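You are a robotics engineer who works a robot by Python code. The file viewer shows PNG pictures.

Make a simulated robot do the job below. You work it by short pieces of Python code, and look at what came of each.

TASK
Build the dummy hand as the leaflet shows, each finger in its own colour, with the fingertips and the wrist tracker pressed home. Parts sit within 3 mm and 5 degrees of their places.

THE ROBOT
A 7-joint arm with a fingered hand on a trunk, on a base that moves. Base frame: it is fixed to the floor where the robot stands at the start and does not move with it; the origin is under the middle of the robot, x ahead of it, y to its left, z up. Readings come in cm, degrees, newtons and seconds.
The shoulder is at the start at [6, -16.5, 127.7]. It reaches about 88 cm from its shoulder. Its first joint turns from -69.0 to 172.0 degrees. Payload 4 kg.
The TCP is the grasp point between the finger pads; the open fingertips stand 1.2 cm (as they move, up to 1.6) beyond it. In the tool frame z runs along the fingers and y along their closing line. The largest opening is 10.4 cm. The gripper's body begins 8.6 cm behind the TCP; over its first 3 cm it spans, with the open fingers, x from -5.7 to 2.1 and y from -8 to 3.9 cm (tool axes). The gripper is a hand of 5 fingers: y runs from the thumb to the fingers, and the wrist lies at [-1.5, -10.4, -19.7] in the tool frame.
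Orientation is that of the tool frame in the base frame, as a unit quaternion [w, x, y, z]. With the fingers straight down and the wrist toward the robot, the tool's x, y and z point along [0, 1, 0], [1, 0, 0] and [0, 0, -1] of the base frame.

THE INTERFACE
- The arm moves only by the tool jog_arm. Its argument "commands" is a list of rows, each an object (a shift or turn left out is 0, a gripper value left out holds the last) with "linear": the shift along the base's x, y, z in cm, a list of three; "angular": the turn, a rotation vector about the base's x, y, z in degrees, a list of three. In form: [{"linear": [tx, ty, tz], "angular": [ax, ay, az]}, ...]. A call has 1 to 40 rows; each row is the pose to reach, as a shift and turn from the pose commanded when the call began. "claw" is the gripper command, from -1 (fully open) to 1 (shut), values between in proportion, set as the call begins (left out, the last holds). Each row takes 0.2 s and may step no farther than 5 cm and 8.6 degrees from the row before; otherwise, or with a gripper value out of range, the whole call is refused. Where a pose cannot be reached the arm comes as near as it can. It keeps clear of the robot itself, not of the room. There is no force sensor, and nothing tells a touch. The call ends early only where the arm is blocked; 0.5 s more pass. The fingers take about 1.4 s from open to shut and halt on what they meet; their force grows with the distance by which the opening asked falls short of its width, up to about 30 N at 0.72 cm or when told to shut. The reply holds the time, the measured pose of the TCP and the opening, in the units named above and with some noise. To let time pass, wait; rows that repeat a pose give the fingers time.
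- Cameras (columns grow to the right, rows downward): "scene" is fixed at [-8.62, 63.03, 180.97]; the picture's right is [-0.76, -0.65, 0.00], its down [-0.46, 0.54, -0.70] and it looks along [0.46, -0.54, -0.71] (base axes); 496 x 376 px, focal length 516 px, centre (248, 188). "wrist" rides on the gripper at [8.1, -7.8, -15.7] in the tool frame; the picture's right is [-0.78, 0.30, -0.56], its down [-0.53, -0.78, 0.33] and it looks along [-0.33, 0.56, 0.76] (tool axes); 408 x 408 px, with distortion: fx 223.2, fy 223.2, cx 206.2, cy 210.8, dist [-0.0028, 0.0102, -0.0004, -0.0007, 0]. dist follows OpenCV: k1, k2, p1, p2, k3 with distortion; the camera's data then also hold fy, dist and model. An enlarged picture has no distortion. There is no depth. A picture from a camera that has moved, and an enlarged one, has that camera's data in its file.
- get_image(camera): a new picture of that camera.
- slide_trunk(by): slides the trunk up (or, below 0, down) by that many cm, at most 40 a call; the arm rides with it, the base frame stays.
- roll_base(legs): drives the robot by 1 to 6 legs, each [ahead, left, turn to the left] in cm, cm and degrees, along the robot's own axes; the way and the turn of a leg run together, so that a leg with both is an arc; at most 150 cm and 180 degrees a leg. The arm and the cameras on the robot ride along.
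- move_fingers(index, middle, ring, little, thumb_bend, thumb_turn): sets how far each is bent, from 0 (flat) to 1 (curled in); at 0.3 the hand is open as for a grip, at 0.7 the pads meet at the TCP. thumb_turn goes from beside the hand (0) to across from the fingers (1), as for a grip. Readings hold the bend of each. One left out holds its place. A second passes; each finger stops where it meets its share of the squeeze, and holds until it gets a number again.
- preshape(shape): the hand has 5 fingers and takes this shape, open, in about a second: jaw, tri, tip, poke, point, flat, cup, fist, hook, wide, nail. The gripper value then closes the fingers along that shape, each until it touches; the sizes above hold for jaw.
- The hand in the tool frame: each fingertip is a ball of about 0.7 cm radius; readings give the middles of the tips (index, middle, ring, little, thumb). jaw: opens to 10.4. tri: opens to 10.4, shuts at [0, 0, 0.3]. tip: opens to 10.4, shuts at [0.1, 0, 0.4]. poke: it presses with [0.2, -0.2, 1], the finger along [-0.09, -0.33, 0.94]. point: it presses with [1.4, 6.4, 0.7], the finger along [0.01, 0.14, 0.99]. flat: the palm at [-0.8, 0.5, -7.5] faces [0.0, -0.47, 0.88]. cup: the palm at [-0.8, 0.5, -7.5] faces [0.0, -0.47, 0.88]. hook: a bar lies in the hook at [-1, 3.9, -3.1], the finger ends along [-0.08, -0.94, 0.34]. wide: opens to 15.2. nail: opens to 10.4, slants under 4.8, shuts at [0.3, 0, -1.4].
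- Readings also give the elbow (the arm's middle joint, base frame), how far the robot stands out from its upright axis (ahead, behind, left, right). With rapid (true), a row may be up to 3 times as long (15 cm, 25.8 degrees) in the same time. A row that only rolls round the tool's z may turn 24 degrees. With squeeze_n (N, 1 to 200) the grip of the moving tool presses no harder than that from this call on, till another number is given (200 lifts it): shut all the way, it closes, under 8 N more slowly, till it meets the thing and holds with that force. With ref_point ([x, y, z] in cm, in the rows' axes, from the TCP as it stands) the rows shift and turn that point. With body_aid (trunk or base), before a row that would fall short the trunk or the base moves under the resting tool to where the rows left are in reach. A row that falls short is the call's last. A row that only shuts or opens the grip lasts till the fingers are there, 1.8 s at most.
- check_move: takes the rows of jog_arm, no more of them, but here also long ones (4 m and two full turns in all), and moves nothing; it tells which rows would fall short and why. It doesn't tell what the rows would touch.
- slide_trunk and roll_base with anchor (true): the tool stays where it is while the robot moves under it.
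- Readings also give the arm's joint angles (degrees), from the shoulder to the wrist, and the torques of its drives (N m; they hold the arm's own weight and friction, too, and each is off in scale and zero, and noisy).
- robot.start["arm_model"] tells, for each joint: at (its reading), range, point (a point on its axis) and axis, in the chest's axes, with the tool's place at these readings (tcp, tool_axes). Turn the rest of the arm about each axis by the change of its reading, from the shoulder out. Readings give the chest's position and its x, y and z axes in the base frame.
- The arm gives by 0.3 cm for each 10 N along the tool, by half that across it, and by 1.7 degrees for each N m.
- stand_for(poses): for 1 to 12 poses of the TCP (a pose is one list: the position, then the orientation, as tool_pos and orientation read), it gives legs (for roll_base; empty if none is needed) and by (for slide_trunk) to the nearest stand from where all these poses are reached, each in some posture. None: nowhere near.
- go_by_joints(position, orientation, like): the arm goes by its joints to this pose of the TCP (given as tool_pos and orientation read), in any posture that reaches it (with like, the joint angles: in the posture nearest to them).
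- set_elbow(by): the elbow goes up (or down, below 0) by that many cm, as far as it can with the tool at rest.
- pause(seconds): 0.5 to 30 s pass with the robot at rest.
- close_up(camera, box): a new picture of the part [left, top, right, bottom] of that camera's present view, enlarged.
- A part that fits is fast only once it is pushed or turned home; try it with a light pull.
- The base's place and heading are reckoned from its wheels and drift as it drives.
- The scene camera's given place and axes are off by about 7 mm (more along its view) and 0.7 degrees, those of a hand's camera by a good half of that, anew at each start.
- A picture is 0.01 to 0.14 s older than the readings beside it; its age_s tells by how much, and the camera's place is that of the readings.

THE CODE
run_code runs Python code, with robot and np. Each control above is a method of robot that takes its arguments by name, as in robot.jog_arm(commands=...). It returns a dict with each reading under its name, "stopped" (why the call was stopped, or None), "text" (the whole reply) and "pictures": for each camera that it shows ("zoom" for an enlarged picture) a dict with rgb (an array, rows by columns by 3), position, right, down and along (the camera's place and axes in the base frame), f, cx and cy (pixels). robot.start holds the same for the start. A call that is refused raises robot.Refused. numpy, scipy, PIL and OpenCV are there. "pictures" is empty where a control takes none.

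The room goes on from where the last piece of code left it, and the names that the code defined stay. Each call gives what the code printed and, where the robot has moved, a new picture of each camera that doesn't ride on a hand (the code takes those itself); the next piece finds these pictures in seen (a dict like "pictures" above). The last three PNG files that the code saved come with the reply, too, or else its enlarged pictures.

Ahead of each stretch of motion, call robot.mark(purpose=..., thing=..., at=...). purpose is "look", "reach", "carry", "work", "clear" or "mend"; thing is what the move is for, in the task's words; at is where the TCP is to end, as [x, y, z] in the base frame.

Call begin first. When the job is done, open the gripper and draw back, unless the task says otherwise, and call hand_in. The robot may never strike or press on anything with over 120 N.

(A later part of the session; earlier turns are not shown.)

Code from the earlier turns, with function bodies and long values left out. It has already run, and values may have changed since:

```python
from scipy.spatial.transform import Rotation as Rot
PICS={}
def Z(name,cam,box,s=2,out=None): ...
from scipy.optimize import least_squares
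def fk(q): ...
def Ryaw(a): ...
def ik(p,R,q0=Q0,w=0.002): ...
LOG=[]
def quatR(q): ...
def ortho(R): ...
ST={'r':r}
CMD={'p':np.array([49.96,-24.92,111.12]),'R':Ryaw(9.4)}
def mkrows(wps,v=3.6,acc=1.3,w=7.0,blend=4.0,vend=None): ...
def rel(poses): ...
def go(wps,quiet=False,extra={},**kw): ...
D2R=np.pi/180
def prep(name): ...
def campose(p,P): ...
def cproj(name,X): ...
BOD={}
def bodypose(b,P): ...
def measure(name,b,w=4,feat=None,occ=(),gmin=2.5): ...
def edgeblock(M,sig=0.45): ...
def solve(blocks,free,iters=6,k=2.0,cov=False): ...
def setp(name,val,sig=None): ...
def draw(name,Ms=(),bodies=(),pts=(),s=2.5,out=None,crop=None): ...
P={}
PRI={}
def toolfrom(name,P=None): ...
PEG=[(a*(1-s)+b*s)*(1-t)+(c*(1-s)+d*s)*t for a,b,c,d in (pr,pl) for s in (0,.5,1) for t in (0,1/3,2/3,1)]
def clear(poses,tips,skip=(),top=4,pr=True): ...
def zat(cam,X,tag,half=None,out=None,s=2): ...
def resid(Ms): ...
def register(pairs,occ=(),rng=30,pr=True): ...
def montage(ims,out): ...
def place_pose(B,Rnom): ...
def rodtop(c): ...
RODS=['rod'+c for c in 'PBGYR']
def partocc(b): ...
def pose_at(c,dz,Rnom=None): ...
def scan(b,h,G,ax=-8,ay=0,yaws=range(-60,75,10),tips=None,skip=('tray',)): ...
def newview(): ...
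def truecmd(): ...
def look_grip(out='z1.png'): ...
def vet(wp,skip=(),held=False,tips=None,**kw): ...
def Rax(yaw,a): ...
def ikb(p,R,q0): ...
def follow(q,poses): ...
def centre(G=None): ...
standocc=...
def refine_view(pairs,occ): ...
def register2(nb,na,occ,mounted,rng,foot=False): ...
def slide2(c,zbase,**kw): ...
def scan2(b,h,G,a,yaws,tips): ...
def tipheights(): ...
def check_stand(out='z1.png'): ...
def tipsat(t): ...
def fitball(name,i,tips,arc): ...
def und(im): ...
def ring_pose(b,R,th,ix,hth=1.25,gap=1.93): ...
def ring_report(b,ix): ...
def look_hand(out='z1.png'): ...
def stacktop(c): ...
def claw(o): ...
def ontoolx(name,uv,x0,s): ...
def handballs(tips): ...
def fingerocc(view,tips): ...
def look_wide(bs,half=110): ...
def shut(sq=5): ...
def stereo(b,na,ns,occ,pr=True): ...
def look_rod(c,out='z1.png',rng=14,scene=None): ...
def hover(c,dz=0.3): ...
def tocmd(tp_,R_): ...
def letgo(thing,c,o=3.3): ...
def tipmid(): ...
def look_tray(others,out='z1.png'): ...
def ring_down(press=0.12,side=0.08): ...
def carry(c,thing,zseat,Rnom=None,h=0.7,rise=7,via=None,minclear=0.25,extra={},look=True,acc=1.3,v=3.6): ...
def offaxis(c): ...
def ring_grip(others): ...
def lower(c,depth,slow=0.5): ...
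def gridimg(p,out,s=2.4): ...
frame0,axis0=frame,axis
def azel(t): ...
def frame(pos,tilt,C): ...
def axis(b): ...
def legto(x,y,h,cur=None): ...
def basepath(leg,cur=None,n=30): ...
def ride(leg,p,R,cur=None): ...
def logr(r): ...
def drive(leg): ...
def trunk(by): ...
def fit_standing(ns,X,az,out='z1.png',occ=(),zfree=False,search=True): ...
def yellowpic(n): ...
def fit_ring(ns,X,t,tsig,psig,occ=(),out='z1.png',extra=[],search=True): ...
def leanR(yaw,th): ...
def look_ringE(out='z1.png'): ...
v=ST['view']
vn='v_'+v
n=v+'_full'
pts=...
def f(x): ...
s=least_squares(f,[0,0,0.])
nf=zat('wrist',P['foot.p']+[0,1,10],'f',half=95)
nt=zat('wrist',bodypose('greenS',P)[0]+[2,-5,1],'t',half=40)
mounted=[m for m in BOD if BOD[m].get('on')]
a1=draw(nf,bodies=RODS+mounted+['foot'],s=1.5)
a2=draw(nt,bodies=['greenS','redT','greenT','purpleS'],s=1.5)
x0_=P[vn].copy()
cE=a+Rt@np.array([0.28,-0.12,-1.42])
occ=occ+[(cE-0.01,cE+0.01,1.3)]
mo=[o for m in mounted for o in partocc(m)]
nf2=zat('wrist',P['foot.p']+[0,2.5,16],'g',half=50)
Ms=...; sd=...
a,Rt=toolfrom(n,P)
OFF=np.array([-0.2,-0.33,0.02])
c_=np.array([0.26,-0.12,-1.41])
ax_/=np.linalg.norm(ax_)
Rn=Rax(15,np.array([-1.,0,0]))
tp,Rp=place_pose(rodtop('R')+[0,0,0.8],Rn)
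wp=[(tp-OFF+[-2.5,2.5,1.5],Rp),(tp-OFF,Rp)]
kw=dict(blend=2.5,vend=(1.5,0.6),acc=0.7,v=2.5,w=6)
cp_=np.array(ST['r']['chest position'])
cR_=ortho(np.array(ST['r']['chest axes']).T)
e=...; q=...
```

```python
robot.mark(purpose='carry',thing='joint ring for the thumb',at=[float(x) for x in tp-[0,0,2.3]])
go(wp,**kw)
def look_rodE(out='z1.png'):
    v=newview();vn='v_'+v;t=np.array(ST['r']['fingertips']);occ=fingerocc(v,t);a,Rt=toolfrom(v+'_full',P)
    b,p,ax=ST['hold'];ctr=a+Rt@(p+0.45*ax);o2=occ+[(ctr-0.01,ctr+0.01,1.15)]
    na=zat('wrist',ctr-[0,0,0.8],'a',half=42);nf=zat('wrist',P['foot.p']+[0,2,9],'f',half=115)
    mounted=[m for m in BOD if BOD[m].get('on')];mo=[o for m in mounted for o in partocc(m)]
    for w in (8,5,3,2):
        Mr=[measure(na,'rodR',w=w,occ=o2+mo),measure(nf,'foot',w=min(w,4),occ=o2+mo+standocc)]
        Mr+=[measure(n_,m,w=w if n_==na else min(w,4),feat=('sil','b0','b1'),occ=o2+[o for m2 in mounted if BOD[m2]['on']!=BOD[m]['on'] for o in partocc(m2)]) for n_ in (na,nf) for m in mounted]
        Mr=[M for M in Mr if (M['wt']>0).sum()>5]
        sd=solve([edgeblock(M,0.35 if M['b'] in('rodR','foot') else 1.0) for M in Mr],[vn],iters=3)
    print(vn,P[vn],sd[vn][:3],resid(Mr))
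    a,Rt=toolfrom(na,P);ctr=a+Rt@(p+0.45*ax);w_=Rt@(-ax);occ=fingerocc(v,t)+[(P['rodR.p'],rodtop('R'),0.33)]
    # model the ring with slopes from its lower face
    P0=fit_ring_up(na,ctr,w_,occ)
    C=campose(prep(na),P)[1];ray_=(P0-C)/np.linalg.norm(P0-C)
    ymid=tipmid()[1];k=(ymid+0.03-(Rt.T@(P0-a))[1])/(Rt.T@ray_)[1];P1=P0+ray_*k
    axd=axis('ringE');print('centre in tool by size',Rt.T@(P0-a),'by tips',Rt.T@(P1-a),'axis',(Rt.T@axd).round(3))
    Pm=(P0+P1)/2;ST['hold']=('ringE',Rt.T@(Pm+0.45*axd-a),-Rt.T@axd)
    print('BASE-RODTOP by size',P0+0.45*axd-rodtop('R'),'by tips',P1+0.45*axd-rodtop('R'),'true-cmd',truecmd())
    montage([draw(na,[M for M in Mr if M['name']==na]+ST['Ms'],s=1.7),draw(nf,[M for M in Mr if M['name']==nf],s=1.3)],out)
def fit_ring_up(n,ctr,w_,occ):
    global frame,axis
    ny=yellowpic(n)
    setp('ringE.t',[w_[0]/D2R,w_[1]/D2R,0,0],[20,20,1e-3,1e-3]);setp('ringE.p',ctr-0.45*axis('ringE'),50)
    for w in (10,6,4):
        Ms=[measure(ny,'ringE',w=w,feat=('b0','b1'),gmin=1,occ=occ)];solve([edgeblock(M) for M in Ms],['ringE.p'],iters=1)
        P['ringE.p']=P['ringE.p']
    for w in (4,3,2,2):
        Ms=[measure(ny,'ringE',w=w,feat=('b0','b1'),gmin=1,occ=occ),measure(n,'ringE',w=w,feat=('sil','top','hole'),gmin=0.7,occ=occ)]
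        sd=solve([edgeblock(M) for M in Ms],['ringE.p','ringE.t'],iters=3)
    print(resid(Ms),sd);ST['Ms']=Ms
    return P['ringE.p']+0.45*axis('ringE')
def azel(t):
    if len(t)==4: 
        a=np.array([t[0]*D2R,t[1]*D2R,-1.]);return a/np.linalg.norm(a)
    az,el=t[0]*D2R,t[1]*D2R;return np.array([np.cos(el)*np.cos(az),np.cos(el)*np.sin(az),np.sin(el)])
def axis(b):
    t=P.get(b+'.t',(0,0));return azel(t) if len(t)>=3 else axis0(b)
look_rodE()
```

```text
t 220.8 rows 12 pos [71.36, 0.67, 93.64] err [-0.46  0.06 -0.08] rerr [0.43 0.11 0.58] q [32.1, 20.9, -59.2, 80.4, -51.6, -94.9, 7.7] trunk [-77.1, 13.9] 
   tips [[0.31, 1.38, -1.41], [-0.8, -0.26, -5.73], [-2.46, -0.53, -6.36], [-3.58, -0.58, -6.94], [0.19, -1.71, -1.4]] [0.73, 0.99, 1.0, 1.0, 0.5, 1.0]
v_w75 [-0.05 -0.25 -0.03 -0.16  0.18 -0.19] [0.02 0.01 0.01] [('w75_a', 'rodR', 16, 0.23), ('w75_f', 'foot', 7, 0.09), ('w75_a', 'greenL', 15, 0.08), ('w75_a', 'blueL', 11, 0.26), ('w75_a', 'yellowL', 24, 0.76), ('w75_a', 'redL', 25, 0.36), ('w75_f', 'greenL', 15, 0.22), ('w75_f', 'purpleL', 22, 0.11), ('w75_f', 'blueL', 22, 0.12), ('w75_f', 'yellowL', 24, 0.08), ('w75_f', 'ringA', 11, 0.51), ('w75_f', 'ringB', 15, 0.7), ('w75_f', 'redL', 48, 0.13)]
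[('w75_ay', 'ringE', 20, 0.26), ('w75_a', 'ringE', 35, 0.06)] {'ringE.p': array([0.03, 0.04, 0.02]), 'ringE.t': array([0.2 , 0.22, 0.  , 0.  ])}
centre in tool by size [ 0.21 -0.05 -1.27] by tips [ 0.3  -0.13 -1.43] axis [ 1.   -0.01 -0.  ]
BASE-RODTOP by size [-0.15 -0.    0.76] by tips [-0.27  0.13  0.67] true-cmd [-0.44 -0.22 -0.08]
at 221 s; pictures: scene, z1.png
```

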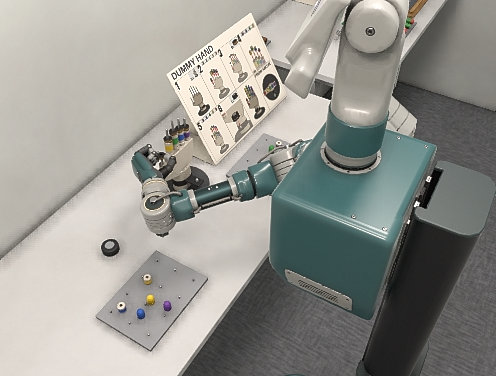

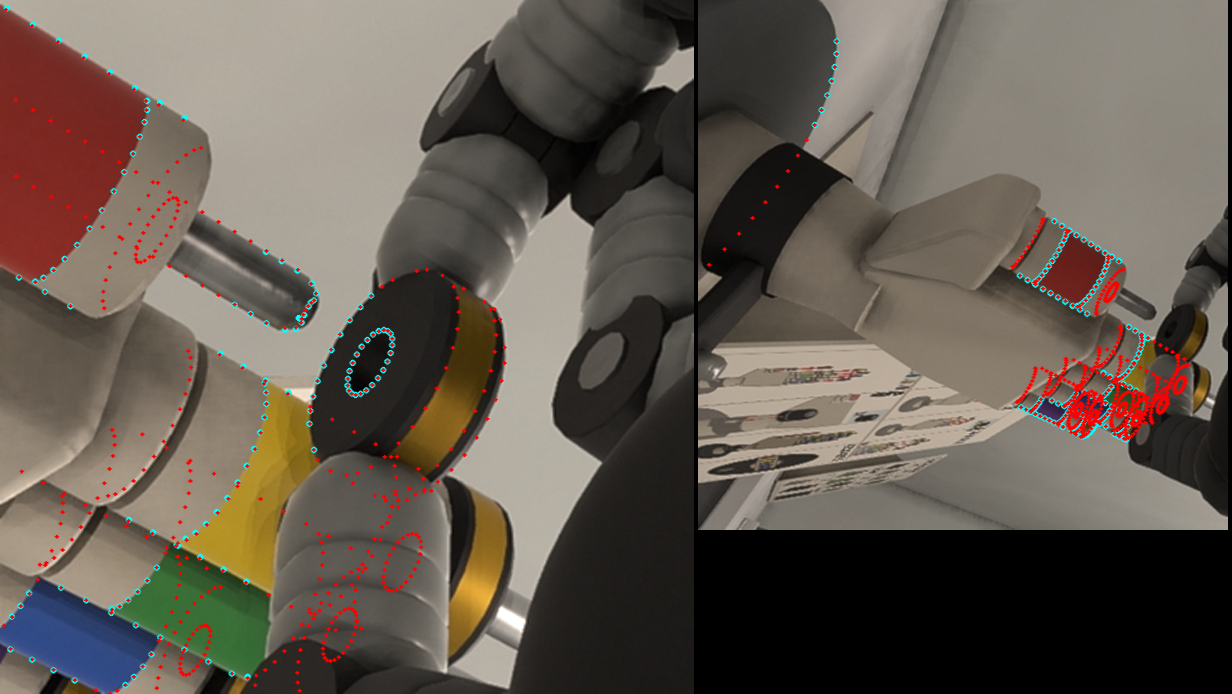

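```python
b,p,ax=ST['hold'];print(p,ax)
ST['hold']=(b,np.array([0.28,-0.11,-1.39])-0.45*ax,ax)
A=pose_at('R',0.3,Rn);B=pose_at('R',-0.12,Rn);print(A[0]-CMD['p'],B[0]-CMD['p'],Rot.from_matrix(B[1]@CMD['R'].T).as_rotvec(degrees=True))
go([A,B],v=0.25,acc=0.3,w=1,blend=0.1)
look_rodE()
```

```text
[ 0.7  -0.1  -1.35] [-1.    0.01  0.  ]
[ 0.1  -0.07 -0.45] [ 0.1  -0.07 -0.87] [-0.33 -0.42 -0.37]
t 222.1 rows 4 pos [71.62, 0.62, 92.8] err [-0.3   0.08 -0.05] rerr [ 0.13 -0.02  0.36] q [32.2, 19.9, -59.6, 77.6, -52.6, -94.7, 9.1] trunk [-77.1, 13.9] 
   tips [[0.31, 1.38, -1.41], [-0.8, -0.26, -5.73], [-2.46, -0.53, -6.36], [-3.58, -0.58, -6.94], [0.19, -1.71, -1.4]] [0.73, 0.99, 1.0, 1.0, 0.5, 1.0]
v_w76 [-0.04 -0.23  0.11 -0.07  0.11 -0.14] [0.02 0.01 0.01] [('w76_f', 'foot', 7, 0.06), ('w76_a', 'greenL', 12, 0.25), ('w76_a', 'blueL', 11, 0.32), ('w76_a', 'yellowL', 9, 0.36), ('w76_a', 'redL', 40, 0.27), ('w76_f', 'greenL', 12, 0.21), ('w76_f', 'purpleL', 21, 0.09), ('w76_f', 'blueL', 22, 0.12), ('w76_f', 'yellowL', 9, 0.11), ('w76_f', 'ringB', 15, 0.85), ('w76_f', 'redL', 48, 0.12)]
[('w76_ay', 'ringE', 20, 0.29), ('w76_a', 'ringE', 14, 0.09)] {'ringE.p': array([0.04, 0.04, 0.03]), 'ringE.t': array([0.24, 0.25, 0.  , 0.  ])}
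centre in tool by size [ 0.21 -0.06 -1.28] by tips [ 0.29 -0.14 -1.43] axis [ 1.   -0.01 -0.  ]
BASE-RODTOP by size [ 0.02 -0.06 -0.03] by tips [-0.09  0.06 -0.11] true-cmd [-0.38 -0.21  0.02]
at 222 s; pictures: scene, z1.png
```

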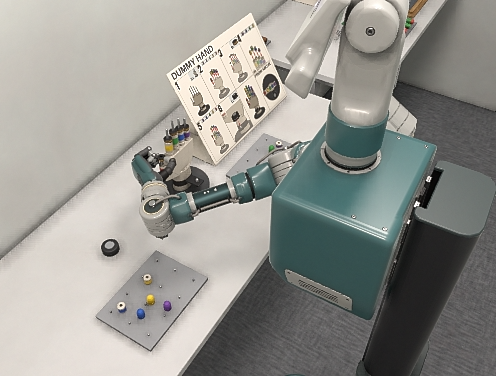

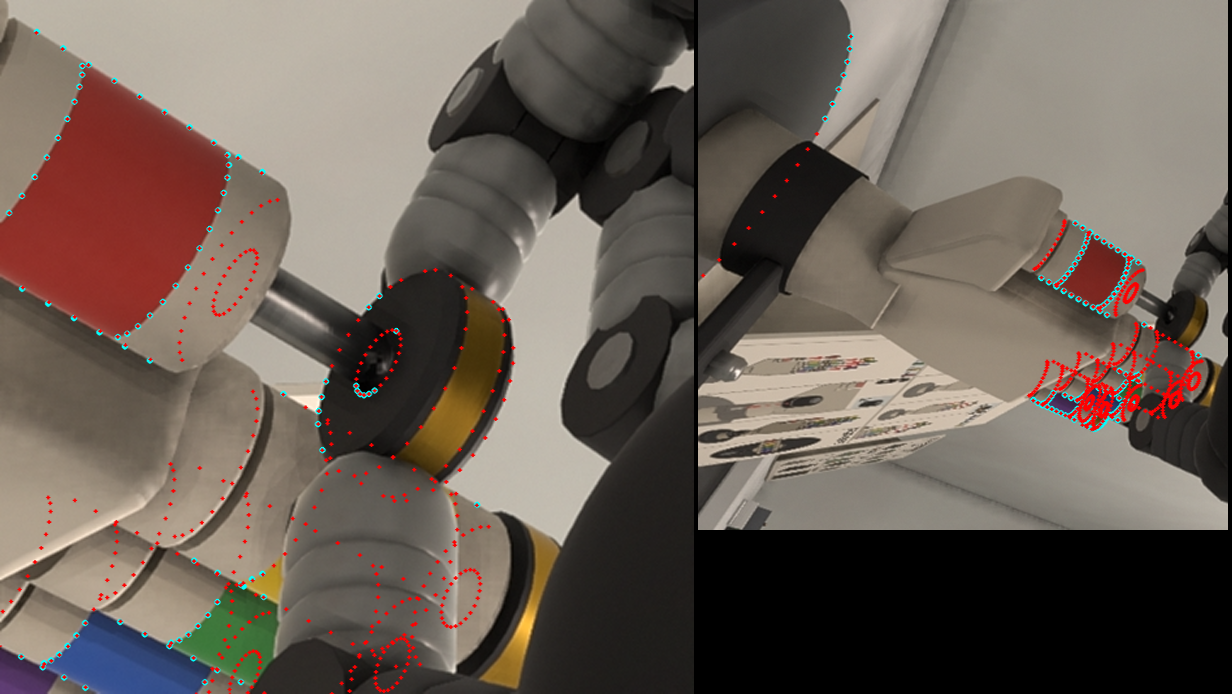

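```python
def rows_abs(poses,**extra):
    r=robot.jog_arm(commands=rel(poses),**extra);ST['r']=r;LOG.append({k:v for k,v in r.items() if k not in('pictures','text')})
    assert r['stopped'] is None,r['text']
    CMD['p'],CMD['R']=poses[-1];print('t',r['time'],'open',r['opening'],'pos',r['tool_pos'],r['fingertips'][0],r['fingertips'][1],r['fingertips'][4]);return r
c0=CMD['p'].copy()
rows_abs([(c0+[0.03,0,-z],CMD['R']) for z in (0.12,0.25,0.4,0.6,0.85,1.1,1.3,1.42)])
look_rodE()
```

```text
t 224.1 open 1.3 pos [71.64, 0.64, 91.42] [0.25, 1.4, -1.23] [-0.8, -0.26, -5.73] [0.22, -1.56, -1.47]
v_w77 [-0.14 -0.22  0.03 -0.06  0.12 -0.23] [0.02 0.01 0.02] [('w77_f', 'foot', 8, 0.11), ('w77_a', 'redL', 48, 0.28), ('w77_f', 'purpleL', 21, 0.09), ('w77_f', 'blueL', 13, 0.22), ('w77_f', 'ringB', 15, 0.69), ('w77_f', 'redL', 48, 0.12)]
[('w77_ay', 'ringE', 18, 0.2), ('w77_a', 'ringE', 8, 0.07)] {'ringE.p': array([0.1 , 0.1 , 0.08]), 'ringE.t': array([0.58, 0.54, 0.  , 0.  ])}
centre in tool by size [ 0.05  0.09 -1.08] by tips [ 0.2  -0.05 -1.34] axis [ 1.   -0.02  0.  ]
BASE-RODTOP by size [ 0.21 -0.27 -1.28] by tips [ 0.01 -0.05 -1.43] true-cmd [-0.41 -0.26  0.03]
at 224 s; pictures: scene, z1.png
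```

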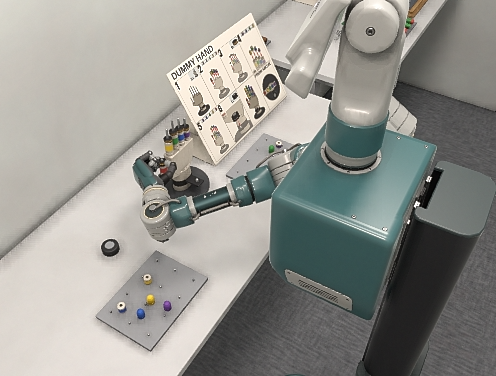

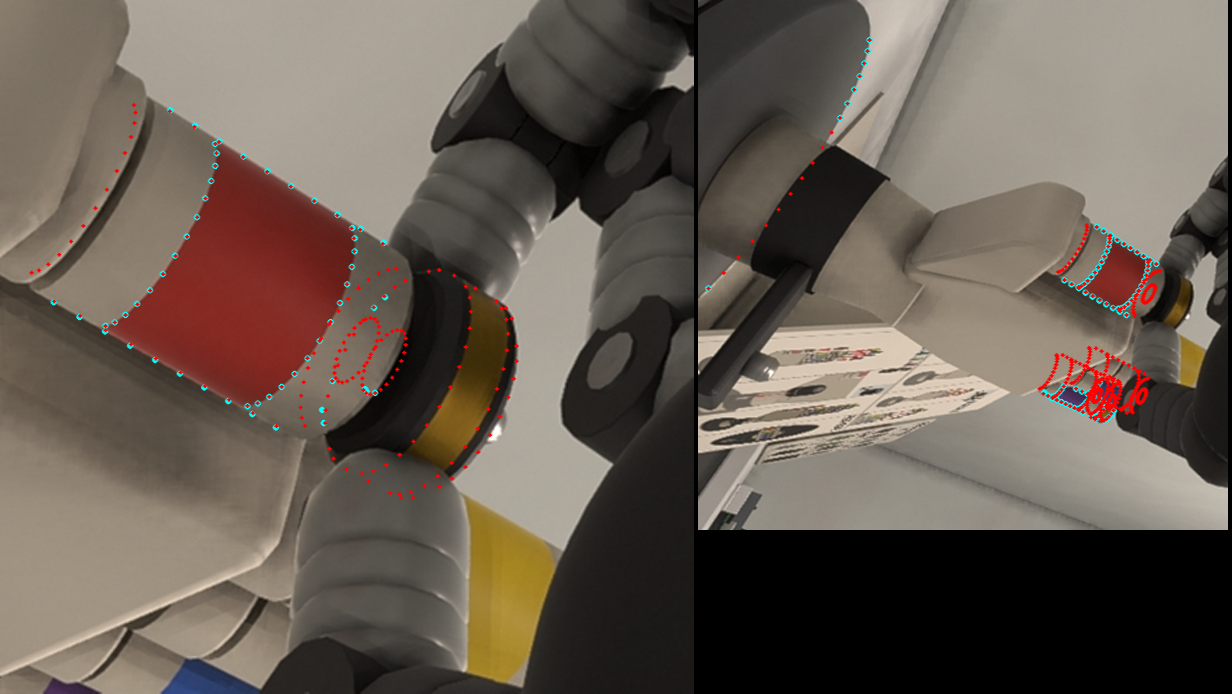

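```python
tipsN_open=np.array([[0.21,2.45,-1.46],[-0.75,-0.31,-4.71],[-2.54,-0.68,-5.47],[-3.66,-0.87,-6.19],[0.24,-2.47,-1.44]])
a,Rt=toolfrom(ST['view']+'_full',P);L=clear([(a,Rt)],tipsN_open,skip=('ringE',),top=5);assert L[0][1][0]>0.2
setp('ringE.t',[0,0],0.2)
letgo('joint ring for the thumb','R',o=3.0)
v=newview();n=zat('wrist',rodtop('R')-[0,0,1.5],'a',half=42);P['v_'+v]=P['v_w77'].copy()
draw(n,bodies=['ringE','redL','rodR'],s=1.6,out='z1.png')
```

```text
clear [('rodR', (0.66, 'middle')), ('redL', (0.76, 'thumb')), ('dummy', (1.03, 'thumb')), ('knuckle', (1.99, 'thumb')), ('yellowL', (2.24, 'thumb'))]
t 225.6 open 3.03 [[0.2, 2.31, -1.33], [-0.82, -0.35, -4.71], [-2.56, -0.56, -5.75], [-3.53, -0.84, -6.25], [0.2, -2.34, -1.5]]
at 226 s; pictures: scene, z1.png
```

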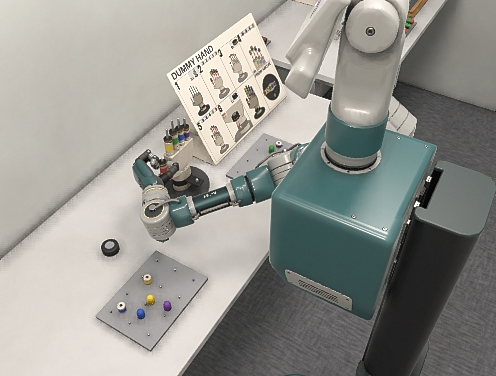

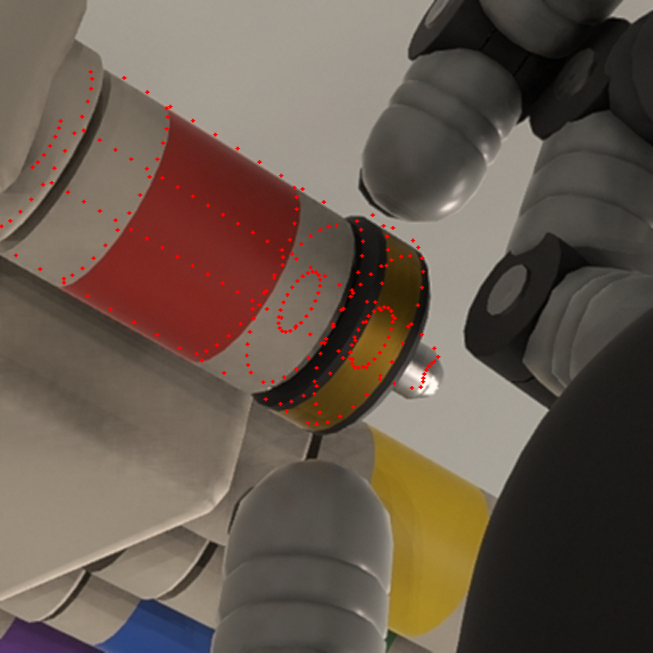

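```python
Z('tmp','scene',[165,10,290,165],2,'z1.png')
for b in ('yellowS','blueS','greenS','purpleS','yellowT','redT'): print(b,bodypose(b,P)[0],P[BOD[b]['dims']])
print(PEG)
```

```text
yellowS [55.57 23.48 77.1 ] [0.9  2.01 0.34 0.25 0.75 0.13]
blueS [54.36 32.44 77.1 ] [0.9  2.22 0.35 0.25 0.74 0.11]
greenS [ 57.07 -23.35  77.1 ] [0.9  2.4  0.35 0.25 0.75 0.12]
purpleS [ 61.   -35.07  77.1 ] [0.89 1.6  0.33 0.25 0.75 0.11]
yellowT [50.9  26.87 77.1 ] [0.87 2.6  0.86 1.13 0.14]
redT [ 56.03 -27.37  77.1 ] [0.87 2.6  0.86 1.13 0.14]
[array([ 65.83, -35.24,  77.65]), array([ 65.05, -29.73,  77.65]), array([ 64.27, -24.21,  77.65]), array([ 63.49, -18.7 ,  77.65]), array([ 60.41, -35.98,  77.65]), array([ 59.63, -30.47,  77.65]), array([ 58.85, -24.96,  77.65]), array([ 58.08, -19.45,  77.65]), array([ 54.99, -36.72,  77.65]), array([ 54.22, -31.21,  77.65]), array([ 53.44, -25.71,  77.65]), array([ 52.66, -20.2 ,  77.65]), array([58.34, 17.89, 77.65]), array([57.57, 23.41, 77.65]), array([56.8 , 28.93, 77.65]), array([56.03, 34.45, 77.65]), array([52.92, 17.15, 77.65]), array([52.15, 22.66, 77.65]), array([51.38, 28.17, 77.65]), array([50.61, 33.68, 77.65]), array([47.49, 16.4 , 77.65]), array([46.73, 21.9 , 77.65]), array([45.96, 27.41, 77.65]), array([45.19, 32.91, 77.65])]
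at 226 s; pictures: z1.png
```

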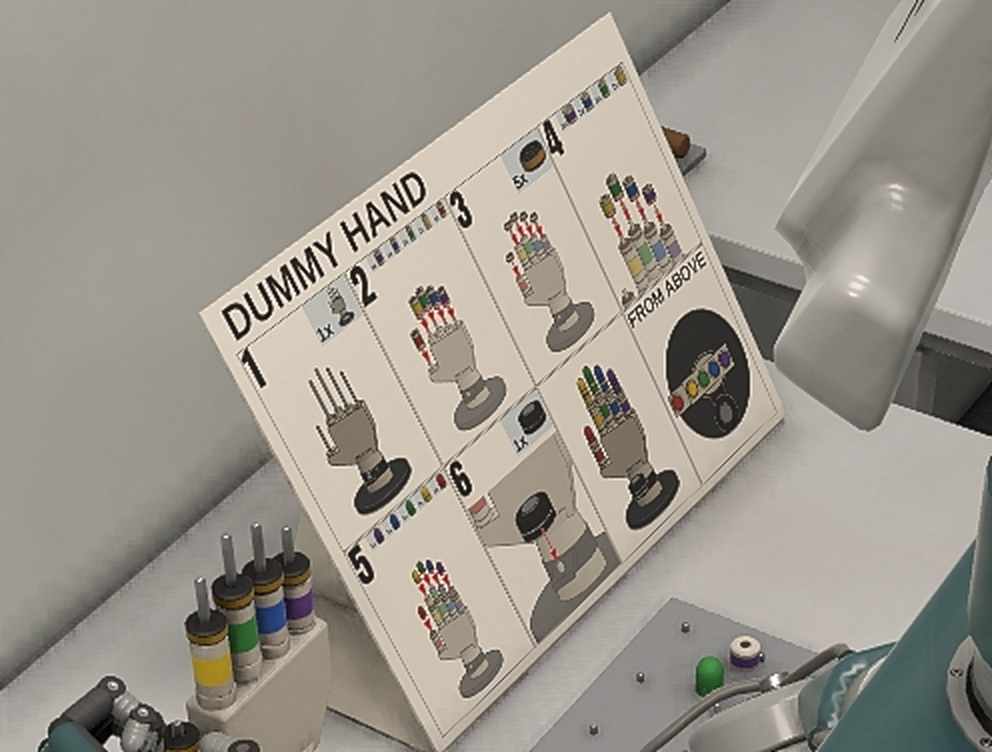

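```python
GS=np.array([0.27,-0.1,-1.42])
tipsN3=np.array(ST['r']['fingertips'])
tipsNshut=np.array([[0.31,1.25,-1.38],[-0.8,-0.26,-5.73],[-2.46,-0.53,-6.36],[-3.58,-0.58,-6.94],[0.22,-1.5,-1.45]])
scan('yellowS',1.4,GS,ax=0,yaws=range(-30,65,10),tips=tipsN3,skip=())
def scanseatN(b,c,h,dzs=(0,),yaws=(8,16,24,32,40,48),lean=0):
    for dz in dzs:
        for y in yaws:
            R=leanR(y,lean);X=np.r_[P['rod'+c+'.p'][:2],stacktop(c)+dz+h]
            L1=clear([(X-R@GS,R)],tipsNshut,skip=(b,),pr=False);L2=clear([(X-R@GS+[0,0,k],R) for k in (0,1,2)],tipsN3,skip=(b,),pr=False)
            print(dz,y,L1[:2],'open',L2[:2])
scanseatN('yellowS','Y',1.4,dzs=(0.2,0.8))
```

```text
-30 [('yellowT', (-0.4, 'thumb')), ('peg', (0.52, 'index')), ('tray', (0.63, 'index'))]
-20 [('yellowT', (0.18, 'thumb')), ('peg', (0.28, 'index')), ('tray', (0.63, 'index'))]
-10 [('peg', (0.13, 'index')), ('tray', (0.63, 'index')), ('yellowT', (0.91, 'thumb'))]
0 [('peg', (0.09, 'index')), ('tray', (0.63, 'index')), ('yellowT', (1.69, 'thumb'))]
10 [('peg', (0.14, 'index')), ('tray', (0.63, 'index')), ('yellowT', (2.47, 'thumb'))]
20 [('peg', (0.29, 'index')), ('tray', (0.63, 'index')), ('yellowT', (3.15, 'thumb'))]
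30 [('peg', (0.54, 'index')), ('tray', (0.63, 'index')), ('yellowT', (3.68, 'thumb'))]
40 [('tray', (0.63, 'index')), ('peg', (0.82, 'index')), ('yellowT', (4.09, 'thumb'))]
50 [('tray', (0.63, 'index')), ('peg', (1.13, 'index')), ('yellowT', (4.47, 'thumb'))]
60 [('tray', (0.63, 'index')), ('peg', (1.43, 'index')), ('blueS', (4.42, 'index'))]
0.2 8 [('rodG', (-0.59, 'ring')), ('rodY', (0.24, 'middle'))] open [('rodG', (-0.59, 'ring')), ('rodY', (0.24, 'middle'))]
0.2 16 [('rodG', (-0.59, 'ring')), ('rodY', (0.24, 'middle'))] open [('rodG', (-0.59, 'ring')), ('rodY', (0.24, 'middle'))]
0.2 24 [('rodG', (-0.4, 'ring')), ('rodY', (0.24, 'middle'))] open [('rodG', (-0.4, 'ring')), ('rodY', (0.24, 'middle'))]
0.2 32 [('rodG', (-0.12, 'ring')), ('rodY', (0.24, 'middle'))] open [('rodG', (-0.12, 'ring')), ('rodY', (0.24, 'middle'))]
0.2 40 [('rodG', (0.2, 'ring')), ('rodY', (0.24, 'middle'))] open [('rodG', (0.2, 'ring')), ('rodY', (0.24, 'middle'))]
0.2 48 [('rodY', (0.24, 'middle')), ('ringC', (0.27, 'thumb'))] open [('rodY', (0.24, 'middle')), ('ringC', (0.39, 'thumb'))]
0.8 8 [('rodG', (-0.08, 'ring')), ('rodY', (0.33, 'thumb'))] open [('rodG', (-0.08, 'ring')), ('rodY', (0.63, 'middle'))]
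0.8 16 [('rodG', (-0.07, 'ring')), ('rodY', (0.33, 'thumb'))] open [('rodG', (-0.07, 'ring')), ('rodY', (0.63, 'middle'))]
0.8 24 [('rodG', (0.02, 'ring')), ('rodY', (0.33, 'thumb'))] open [('rodG', (0.02, 'ring')), ('rodY', (0.63, 'middle'))]
0.8 32 [('rodG', (0.19, 'ring')), ('rodY', (0.33, 'thumb'))] open [('rodG', (0.19, 'ring')), ('rodY', (0.63, 'middle'))]
0.8 40 [('rodY', (0.33, 'thumb')), ('rodG', (0.44, 'ring'))] open [('rodG', (0.44, 'ring')), ('rodY', (0.63, 'middle'))]
0.8 48 [('rodY', (0.33, 'thumb')), ('rodG', (0.66, 'thumb'))] open [('rodY', (0.63, 'middle')), ('rodG', (0.72, 'ring'))]
at 226 s; pictures: none, as the robot has not moved
```

```python
def reachN(thing,b,h,yaw,pre,above=1.6,lean=0,up=4.5,blend=None,minclear=0.15,skip=(),extra={},dry=False,tips=None,v=3.6):
    pos,_=bodypose(b,P);X=pos+[0,0,h];R=leanR(yaw,lean);tp=X-R@GS
    ST['pick']=dict(b=b,X=X,R=R,tp=tp,G=GS.copy(),h=h)
    wp=list(pre)+[(tp-OFFP+[0,0,above+up],R),(tp-OFFP+[0,0,above],R)]
    kw=dict(blend=blend or [2.5]+[4]*(len(wp)-2),vend=(1.2,1.0),v=v)
    m,ok=vet(wp,skip=skip,tips=tips,**kw)
    if dry: return
    assert m>minclear and ok
    robot.mark(purpose='reach',thing=thing,at=[float(x) for x in tp])
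    go(wp,extra=extra,**kw)
def look_part(others=(),out='z1.png'):
    pk=ST['pick'];b=pk['b'];v=newview();occ=fingerocc(v,ST['r']['fingertips'])
    n=zat('wrist',pk['X']-[0,0,0.3],'a',half=45);pairs=[(n,[b])]
    if others:
        nw=zat('wrist',np.mean([bodypose(o,P)[0] for o in others],axis=0),'w',half=105);pairs.append((nw,list(others)))
    Ms=register(pairs,occ=occ,pr=False);print([x[1:] for x in resid(Ms)])
    a,Rt=toolfrom(n,P);pk['X']=bodypose(b,P)[0]+[0,0,pk['h']];pk['d']=pk['X']-(a+Rt@pk['G'])
    print('to go',pk['d'],'in tool',Rt.T@(pk['X']-a),'true-cmd',a-CMD['p'])
    if out: draw(n,Ms,out=out,s=1.3)
def descend():
    d=ST['pick']['d'];go([(CMD['p']+d*[1,1,0.35],None),(CMD['p']+d,None)],v=0.8,acc=0.6,blend=0.3)
OFF=np.array([-0.35,-0.26,0.03]);OFFP=np.array([-0.2,-0.3,0.1])
c0=CMD['p'].copy();back=-CMD['R'][:,2]
pre=[(c0+back*4+[0,0,0.3],None)]
robot.mark(purpose='clear',thing='joint ring for the thumb',at=[float(x) for x in pre[0][0]])
reachN('yellow short segment','yellowS',1.4,40,pre,skip=('ringE',),blend=[2.0,5])
OFF=OFFP.copy();look_part(['yellowT','blueS','blueT'])
```

```text
clear [('redL', (0.67, 'thumb')), ('yellowS', (0.96, 'thumb')), ('rodR', (0.98, 'middle')), ('dummy', (1.31, 'thumb')), ('peg', (1.98, 'index'))]
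19 every row is in reach
t 230.0 rows 19 pos [55.7, 23.59, 78.75] err [-0.32 -0.05  0.17] rerr [ 0.21 -0.1  -0.05] q [9.3, 13.1, -35.3, 99.9, 11.4, -62.7, 7.8] trunk [-77.1, 13.9] 
   tips [[0.23, 2.21, -1.39], [-0.82, -0.35, -4.71], [-2.41, -0.73, -5.63], [-3.76, -0.87, -6.2], [0.2, -2.34, -1.5]] [0.7, 0.93, 0.95, 0.96, 0.5, 1.0]
[('yellowS', 75, 0.27), ('yellowT', 46, 0.09), ('blueS', 86, 0.15), ('blueT', 46, 0.17)]
to go [ 0.11  0.01 -1.81] in tool [ 0.2  -0.02  0.39] true-cmd [-0.3  -0.3   0.31]
at 230 s; pictures: scene, z1.png
```

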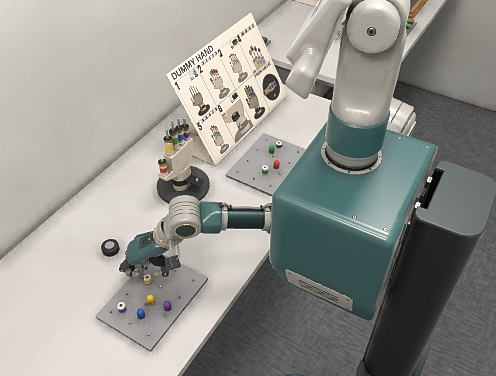

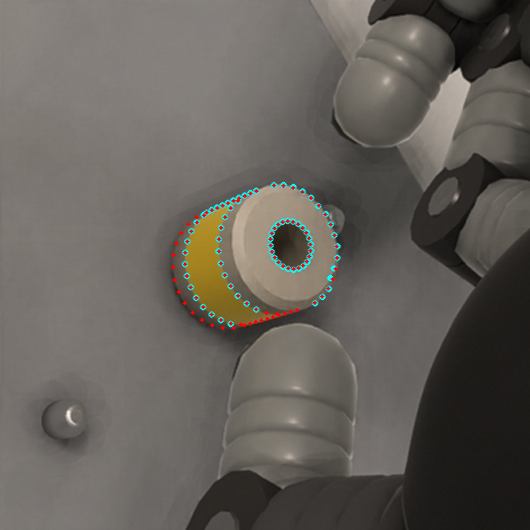

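```python
ST['pick']['d'][2]+=0.05
descend();look_part(['yellowT','blueS','blueT'],out=None)
assert np.abs(ST['pick']['d']).max()<0.25
shut(6);look_grip()
```

```text
t 231.1 rows 4 pos [55.88, 23.62, 76.82] err [-0.25 -0.02 -0.01] rerr [ 0.21 -0.1  -0.05] q [9.0, 12.9, -35.5, 96.9, 11.3, -59.6, 7.4] trunk [-77.1, 13.9] 
   tips [[0.23, 2.21, -1.39], [-0.82, -0.35, -4.71], [-2.41, -0.73, -5.63], [-3.76, -0.87, -6.2], [0.2, -2.34, -1.5]] [0.7, 0.93, 0.95, 0.96, 0.5, 1.0]
[('yellowS', 85, 0.38), ('yellowT', 46, 0.18), ('blueS', 88, 0.14), ('blueT', 46, 0.19)]
to go [-0.04  0.09  0.02] in tool [ 0.36 -0.07 -1.44] true-cmd [-0.27 -0.39  0.23]
t 232.4 open 1.37 [[0.32, 1.27, -1.41], [-0.81, -0.42, -5.01], [-2.51, -0.71, -5.78], [-3.56, -0.74, -6.38], [0.26, -1.57, -1.61]] None
yellowS [55.44 23.48 77.19] tilt [0.43 0.32] sd [0.01 0.   0.02] [0.17 0.14] [('w81_a', 'yellowS', 77, 0.15)]
moved [-0.13 -0.    0.09]
in tool: base [ 0.44 -0.18 -0.13] axis [0.002, 0.014, -1.0]
  finger 0 height 1.3 radial 1.44  finger 1 height 4.87 radial 1.3  finger 4 height 1.46 radial 1.42
at 232 s; pictures: scene, z1.png
```

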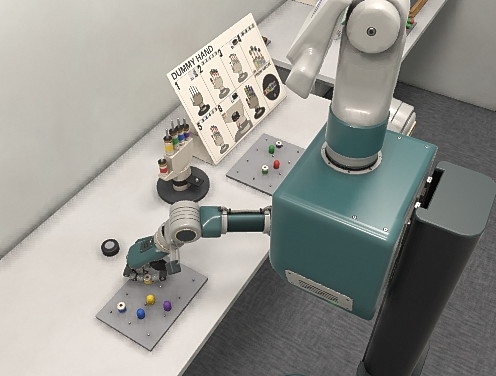

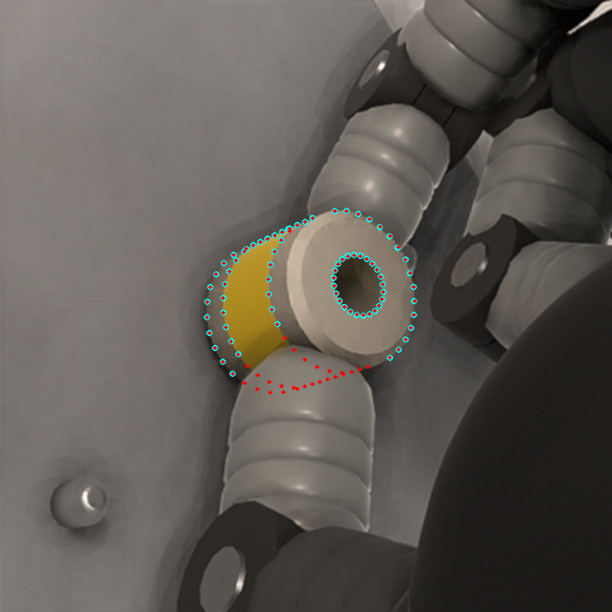

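```python
OFF=np.array([-0.36,-0.27,0.08])
carry('Y','yellow short segment',stacktop('Y')+0.5,Rnom=Ryaw(40),h=0.7,rise=6,acc=1.0)
```

```text
tool tilt [-0.82  0.13 -0.  ]
clear [('peg', (0.82, 'index')), ('rodG', (1.05, 'thumb')), ('rodY', (1.62, 'index')), ('rodB', (3.21, 'thumb')), ('ringC', (3.46, 'thumb'))]
part clear [('rodY', 0.34), ('peg', 1.06), ('rodG', 1.19)]
18 every row is in reach
at seat:clear [('rodY', (0.35, 'thumb')), ('rodG', (0.37, 'ring')), ('ringC', (0.58, 'thumb')), ('ringD', (1.17, 'index')), ('greenL', (1.44, 'thumb'))]
t 236.4 rows 18 pos [72.17, -1.43, 100.09] err [-0.2   0.16  0.02] rerr [ 0.52 -0.24 -0.16] q [31.5, 36.7, -9.0, 95.0, 53.7, -82.8, -15.8] trunk [-77.1, 13.9] 
   tips [[0.29, 1.3, -1.28], [-0.75, -0.26, -5.88], [-2.5, -0.44, -6.45], [-3.73, -0.49, -7.06], [0.31, -1.49, -1.51]] [0.74, 1.0, 1.0, 1.0, 0.5, 1.0]
v_w82 sd [0.03 0.02 0.02] n 54 worst [('w82_f', 'rodP', 10, 0.32), ('w82_f', 'foot', 30, 0.16)]
wrist only [0.06 0.05 0.58] [('w82_a', 'yellowS', 75, 0.15)]
stereo: shift [ 0.03  0.   -0.03] gap 0.019 angle 28 [('s82_a', 'yellowS', 67, 0.15)]
scene rods [(9, 0.25), (4, 0.18), (12, 0.08)] used
in tool: base [ 0.4  -0.14 -0.03] axis [0.001, 0.029, -1.0]
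  finger 0 height 1.3 radial 1.4  finger 1 height 5.85 radial 1.19  finger 4 height 1.44 radial 1.4
true-cmd [-0.34 -0.22  0.04]  BASE-RODTOP [0.08 0.05 0.56] tilt [ 0.43 -0.1 ]
at 236 s; pictures: scene, z1.png
```

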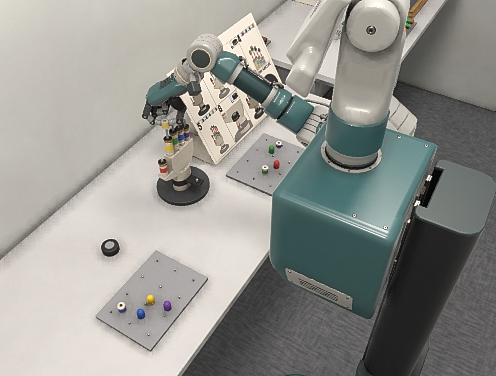

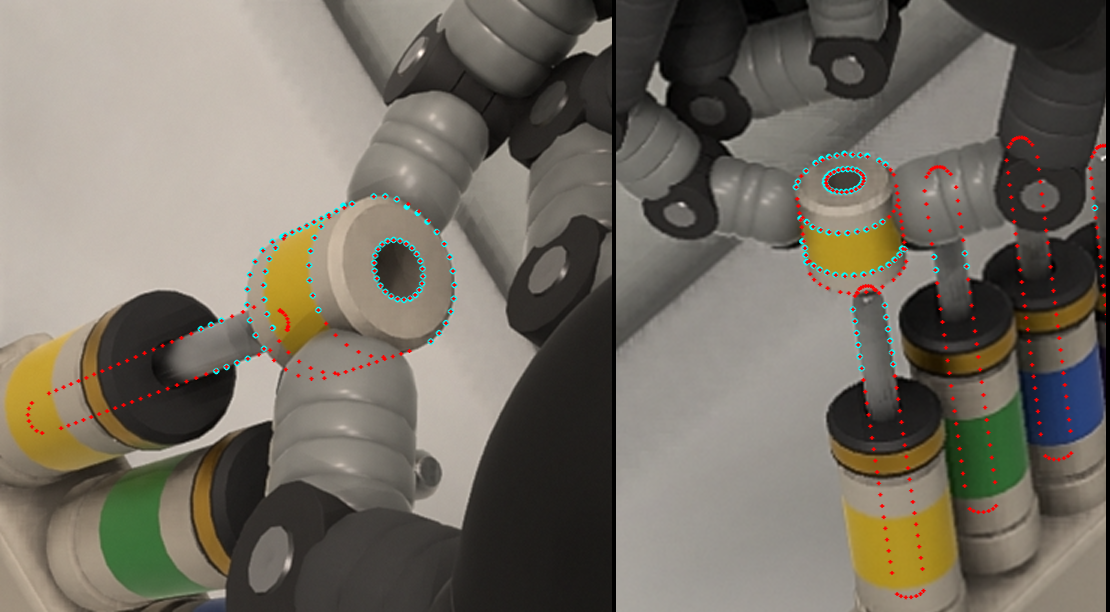

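```python
print(rodtop('Y')[2]-stacktop('Y'))
lower('Y',2.35);look_rod('Y')
```

```text
2.8151343365412913
t 239.0 open 1.2 [0.29, 1.3, -1.28] [0.3, -1.46, -1.52]
v_w83 sd [0.03 0.03 0.02] n 45 worst [('w83_f', 'rodP', 15, 0.25), ('w83_f', 'foot', 30, 0.15)]
wrist only [-0.11 -0.02 -2.24] [('w83_a', 'yellowS', 70, 0.19)]
stereo: shift [ 0.04 -0.   -0.03] gap 0.021 angle 27 [('s83_a', 'yellowS', 64, 0.26)]
scene rods [(1, 0.16), (21, 0.1)] used
in tool: base [ 0.35 -0.12 -0.03] axis [0.017, 0.03, -0.999]
  finger 0 height 1.29 radial 1.38  finger 1 height 5.82 radial 1.24  finger 4 height 1.45 radial 1.39
true-cmd [-0.4  -0.24  0.13]  BASE-RODTOP [-0.08 -0.02 -2.26] tilt [-0.4  1. ]
at 239 s; pictures: scene, z1.png
```

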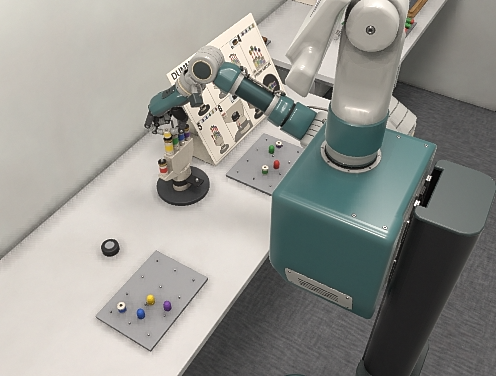

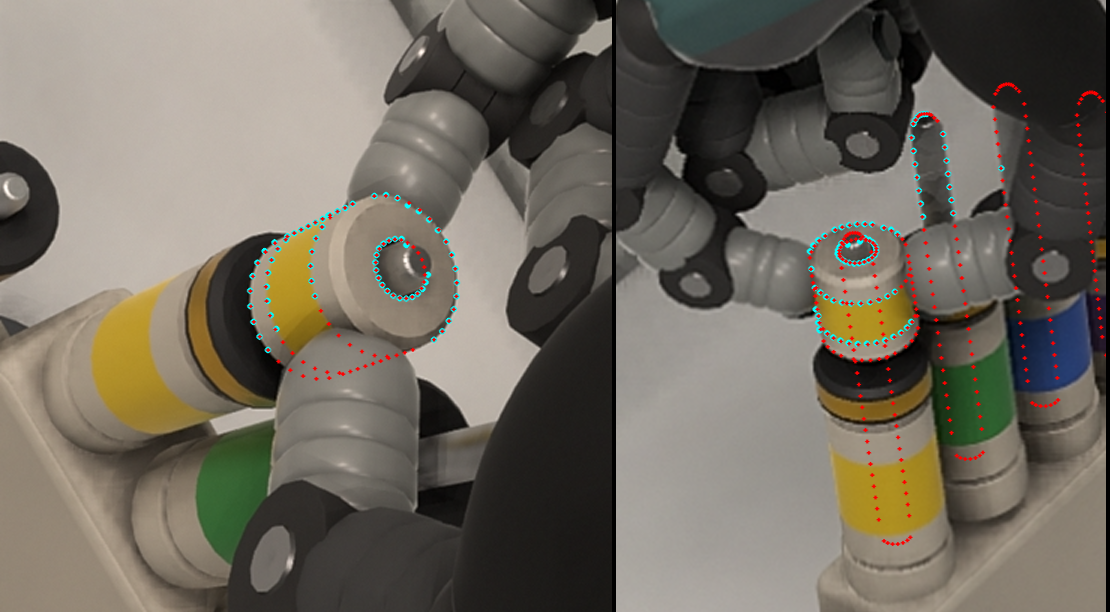

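```python
letgo('yellow short segment','Y',o=3.0)
scan('greenS',1.75,GS,ax=0,yaws=range(-50,45,10),tips=tipsN3,skip=('tray',))
scanseatN('greenS','G',1.75,dzs=(0.3,),yaws=(-8,0,8,16))
q=np.array(ST['r']['joint angles'])
for y in (-40,-30,-20,-10,0,10):
    R=Ryaw(y);tp=bodypose('greenS',P)[0]+[0,0,1.75]-R@GS
    print(y,ikb(tp,R,[-7,44,1,89,25,-50,30])[0].round(0))
check_stand()
```

```text
t 240.5 open 2.97 [[0.21, 2.19, -1.4], [-0.89, -0.35, -4.77], [-2.49, -0.65, -5.75], [-3.8, -0.79, -6.4], [0.11, -2.29, -1.51]]
-50 [('peg', (0.44, 'index')), ('redT', (0.7, 'middle')), ('greenT', (3.23, 'index'))]
-40 [('peg', (0.43, 'index')), ('redT', (0.71, 'ring')), ('greenT', (3.72, 'index'))]
-30 [('peg', (0.44, 'index')), ('redT', (0.79, 'ring')), ('greenT', (4.38, 'index'))]
-20 [('peg', (0.57, 'index')), ('redT', (0.85, 'ring')), ('greenT', (4.22, 'ring'))]
-10 [('peg', (0.81, 'index')), ('redT', (0.9, 'ring')), ('greenT', (4.04, 'little'))]
0 [('redT', (0.94, 'ring')), ('peg', (1.1, 'index')), ('greenT', (3.73, 'little'))]
10 [('redT', (1.07, 'ring')), ('peg', (1.26, 'thumb')), ('greenT', (3.64, 'little'))]
20 [('peg', (0.97, 'thumb')), ('redT', (1.32, 'ring')), ('greenT', (3.78, 'little'))]
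30 [('peg', (0.86, 'thumb')), ('redT', (1.12, 'thumb')), ('greenT', (4.08, 'little'))]
40 [('redT', (0.51, 'thumb')), ('peg', (0.94, 'thumb')), ('greenT', (4.2, 'little'))]
0.3 -8 [('rodG', (0.27, 'middle')), ('rodB', (0.83, 'middle'))] open [('rodG', (0.27, 'middle')), ('rodB', (0.83, 'middle'))]
0.3 0 [('rodG', (0.27, 'middle')), ('rodB', (0.86, 'middle'))] open [('rodG', (0.27, 'middle')), ('rodB', (0.86, 'middle'))]
0.3 8 [('rodG', (0.27, 'middle')), ('rodB', (0.89, 'middle'))] open [('rodG', (0.27, 'middle')), ('rodB', (0.89, 'middle'))]
0.3 16 [('rodG', (0.27, 'middle')), ('rodB', (0.95, 'middle'))] open [('rodG', (0.27, 'middle')), ('rodB', (0.95, 'middle'))]
-40 [-14.  30.  12. 100.   4. -65.  51.]
-30 [-16.  30.  15. 100.  11. -59.  39.]
-20 [-17.  30.  18.  99.  19. -55.  24.]
-10 [-17.  30.  20.  97.  29. -52.   8.]
0 [-17.  32.  21.  95.  39. -52.  -7.]
10 [ -0.  79. -45.  92.  35. -13.  47.]
[('rodP', 3, 0.03), ('rodB', 10, 0.05), ('rodG', 25, 0.08), ('rodY', 9, 0.11), ('greenL', 27, 0.25), ('purpleL', 27, 0.36), ('blueL', 28, 0.32), ('yellowL', 48, 0.22), ('ringA', 13, 0.55), ('ringB', 17, 0.56), ('ringC', 23, 0.87), ('ringD', 34, 0.33), ('ringE', 34, 0.31), ('yellowS', 48, 0.91), ('redL', 48, 0.33)]
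at 241 s; pictures: scene, z1.png
```

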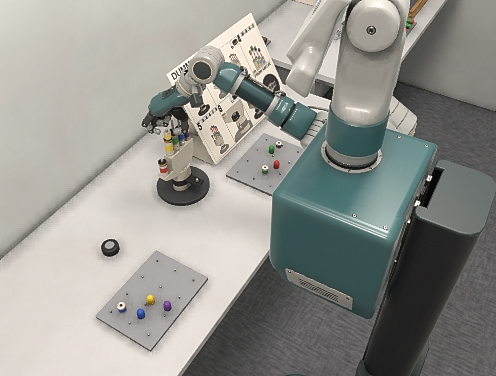

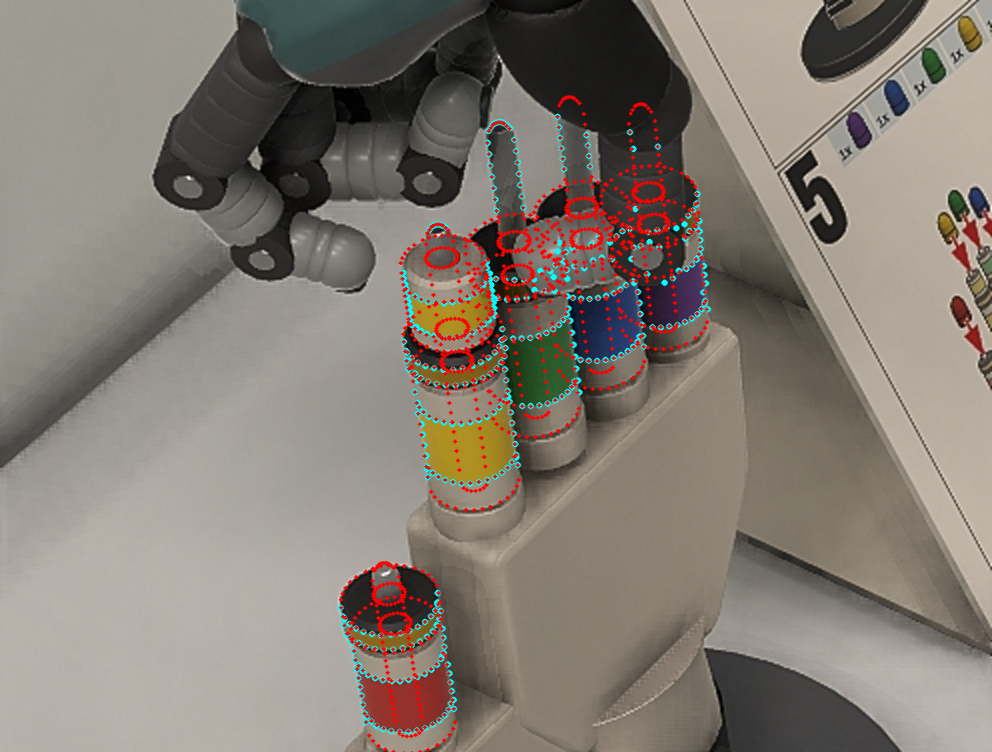

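```python
ns=zat('scene',rodtop('Y')+[0,0,-1.8],'q',half=14,out='z1.png')
v=newview();n=zat('wrist',rodtop('Y')+[0,0,-2],'a',half=40,out='z2.png')
ns=zat('scene',rodtop('Y')+[0,0,-1.8],'a')
keep=(P['yellowS.p'].copy(),PRI['yellowS.p'])
setp('yellowS.p',P['yellowS.p']+[0,0,0.2],[0.04,0.04,5])
for w in (5,3,2):
    M=measure(ns,'yellowS',w=w,feat=('b0','b1','top','hole'));solve([edgeblock(M)],['yellowS.p'],iters=3)
print(P['yellowS.p']-keep[0],resid([M]));P['yellowS.p'],PRI['yellowS.p']=keep
```

```text
[-0.03 -0.03 -0.01] [('s84_a', 'yellowS', 61, 0.26)]
at 241 s; pictures: z1.png, z2.png
```

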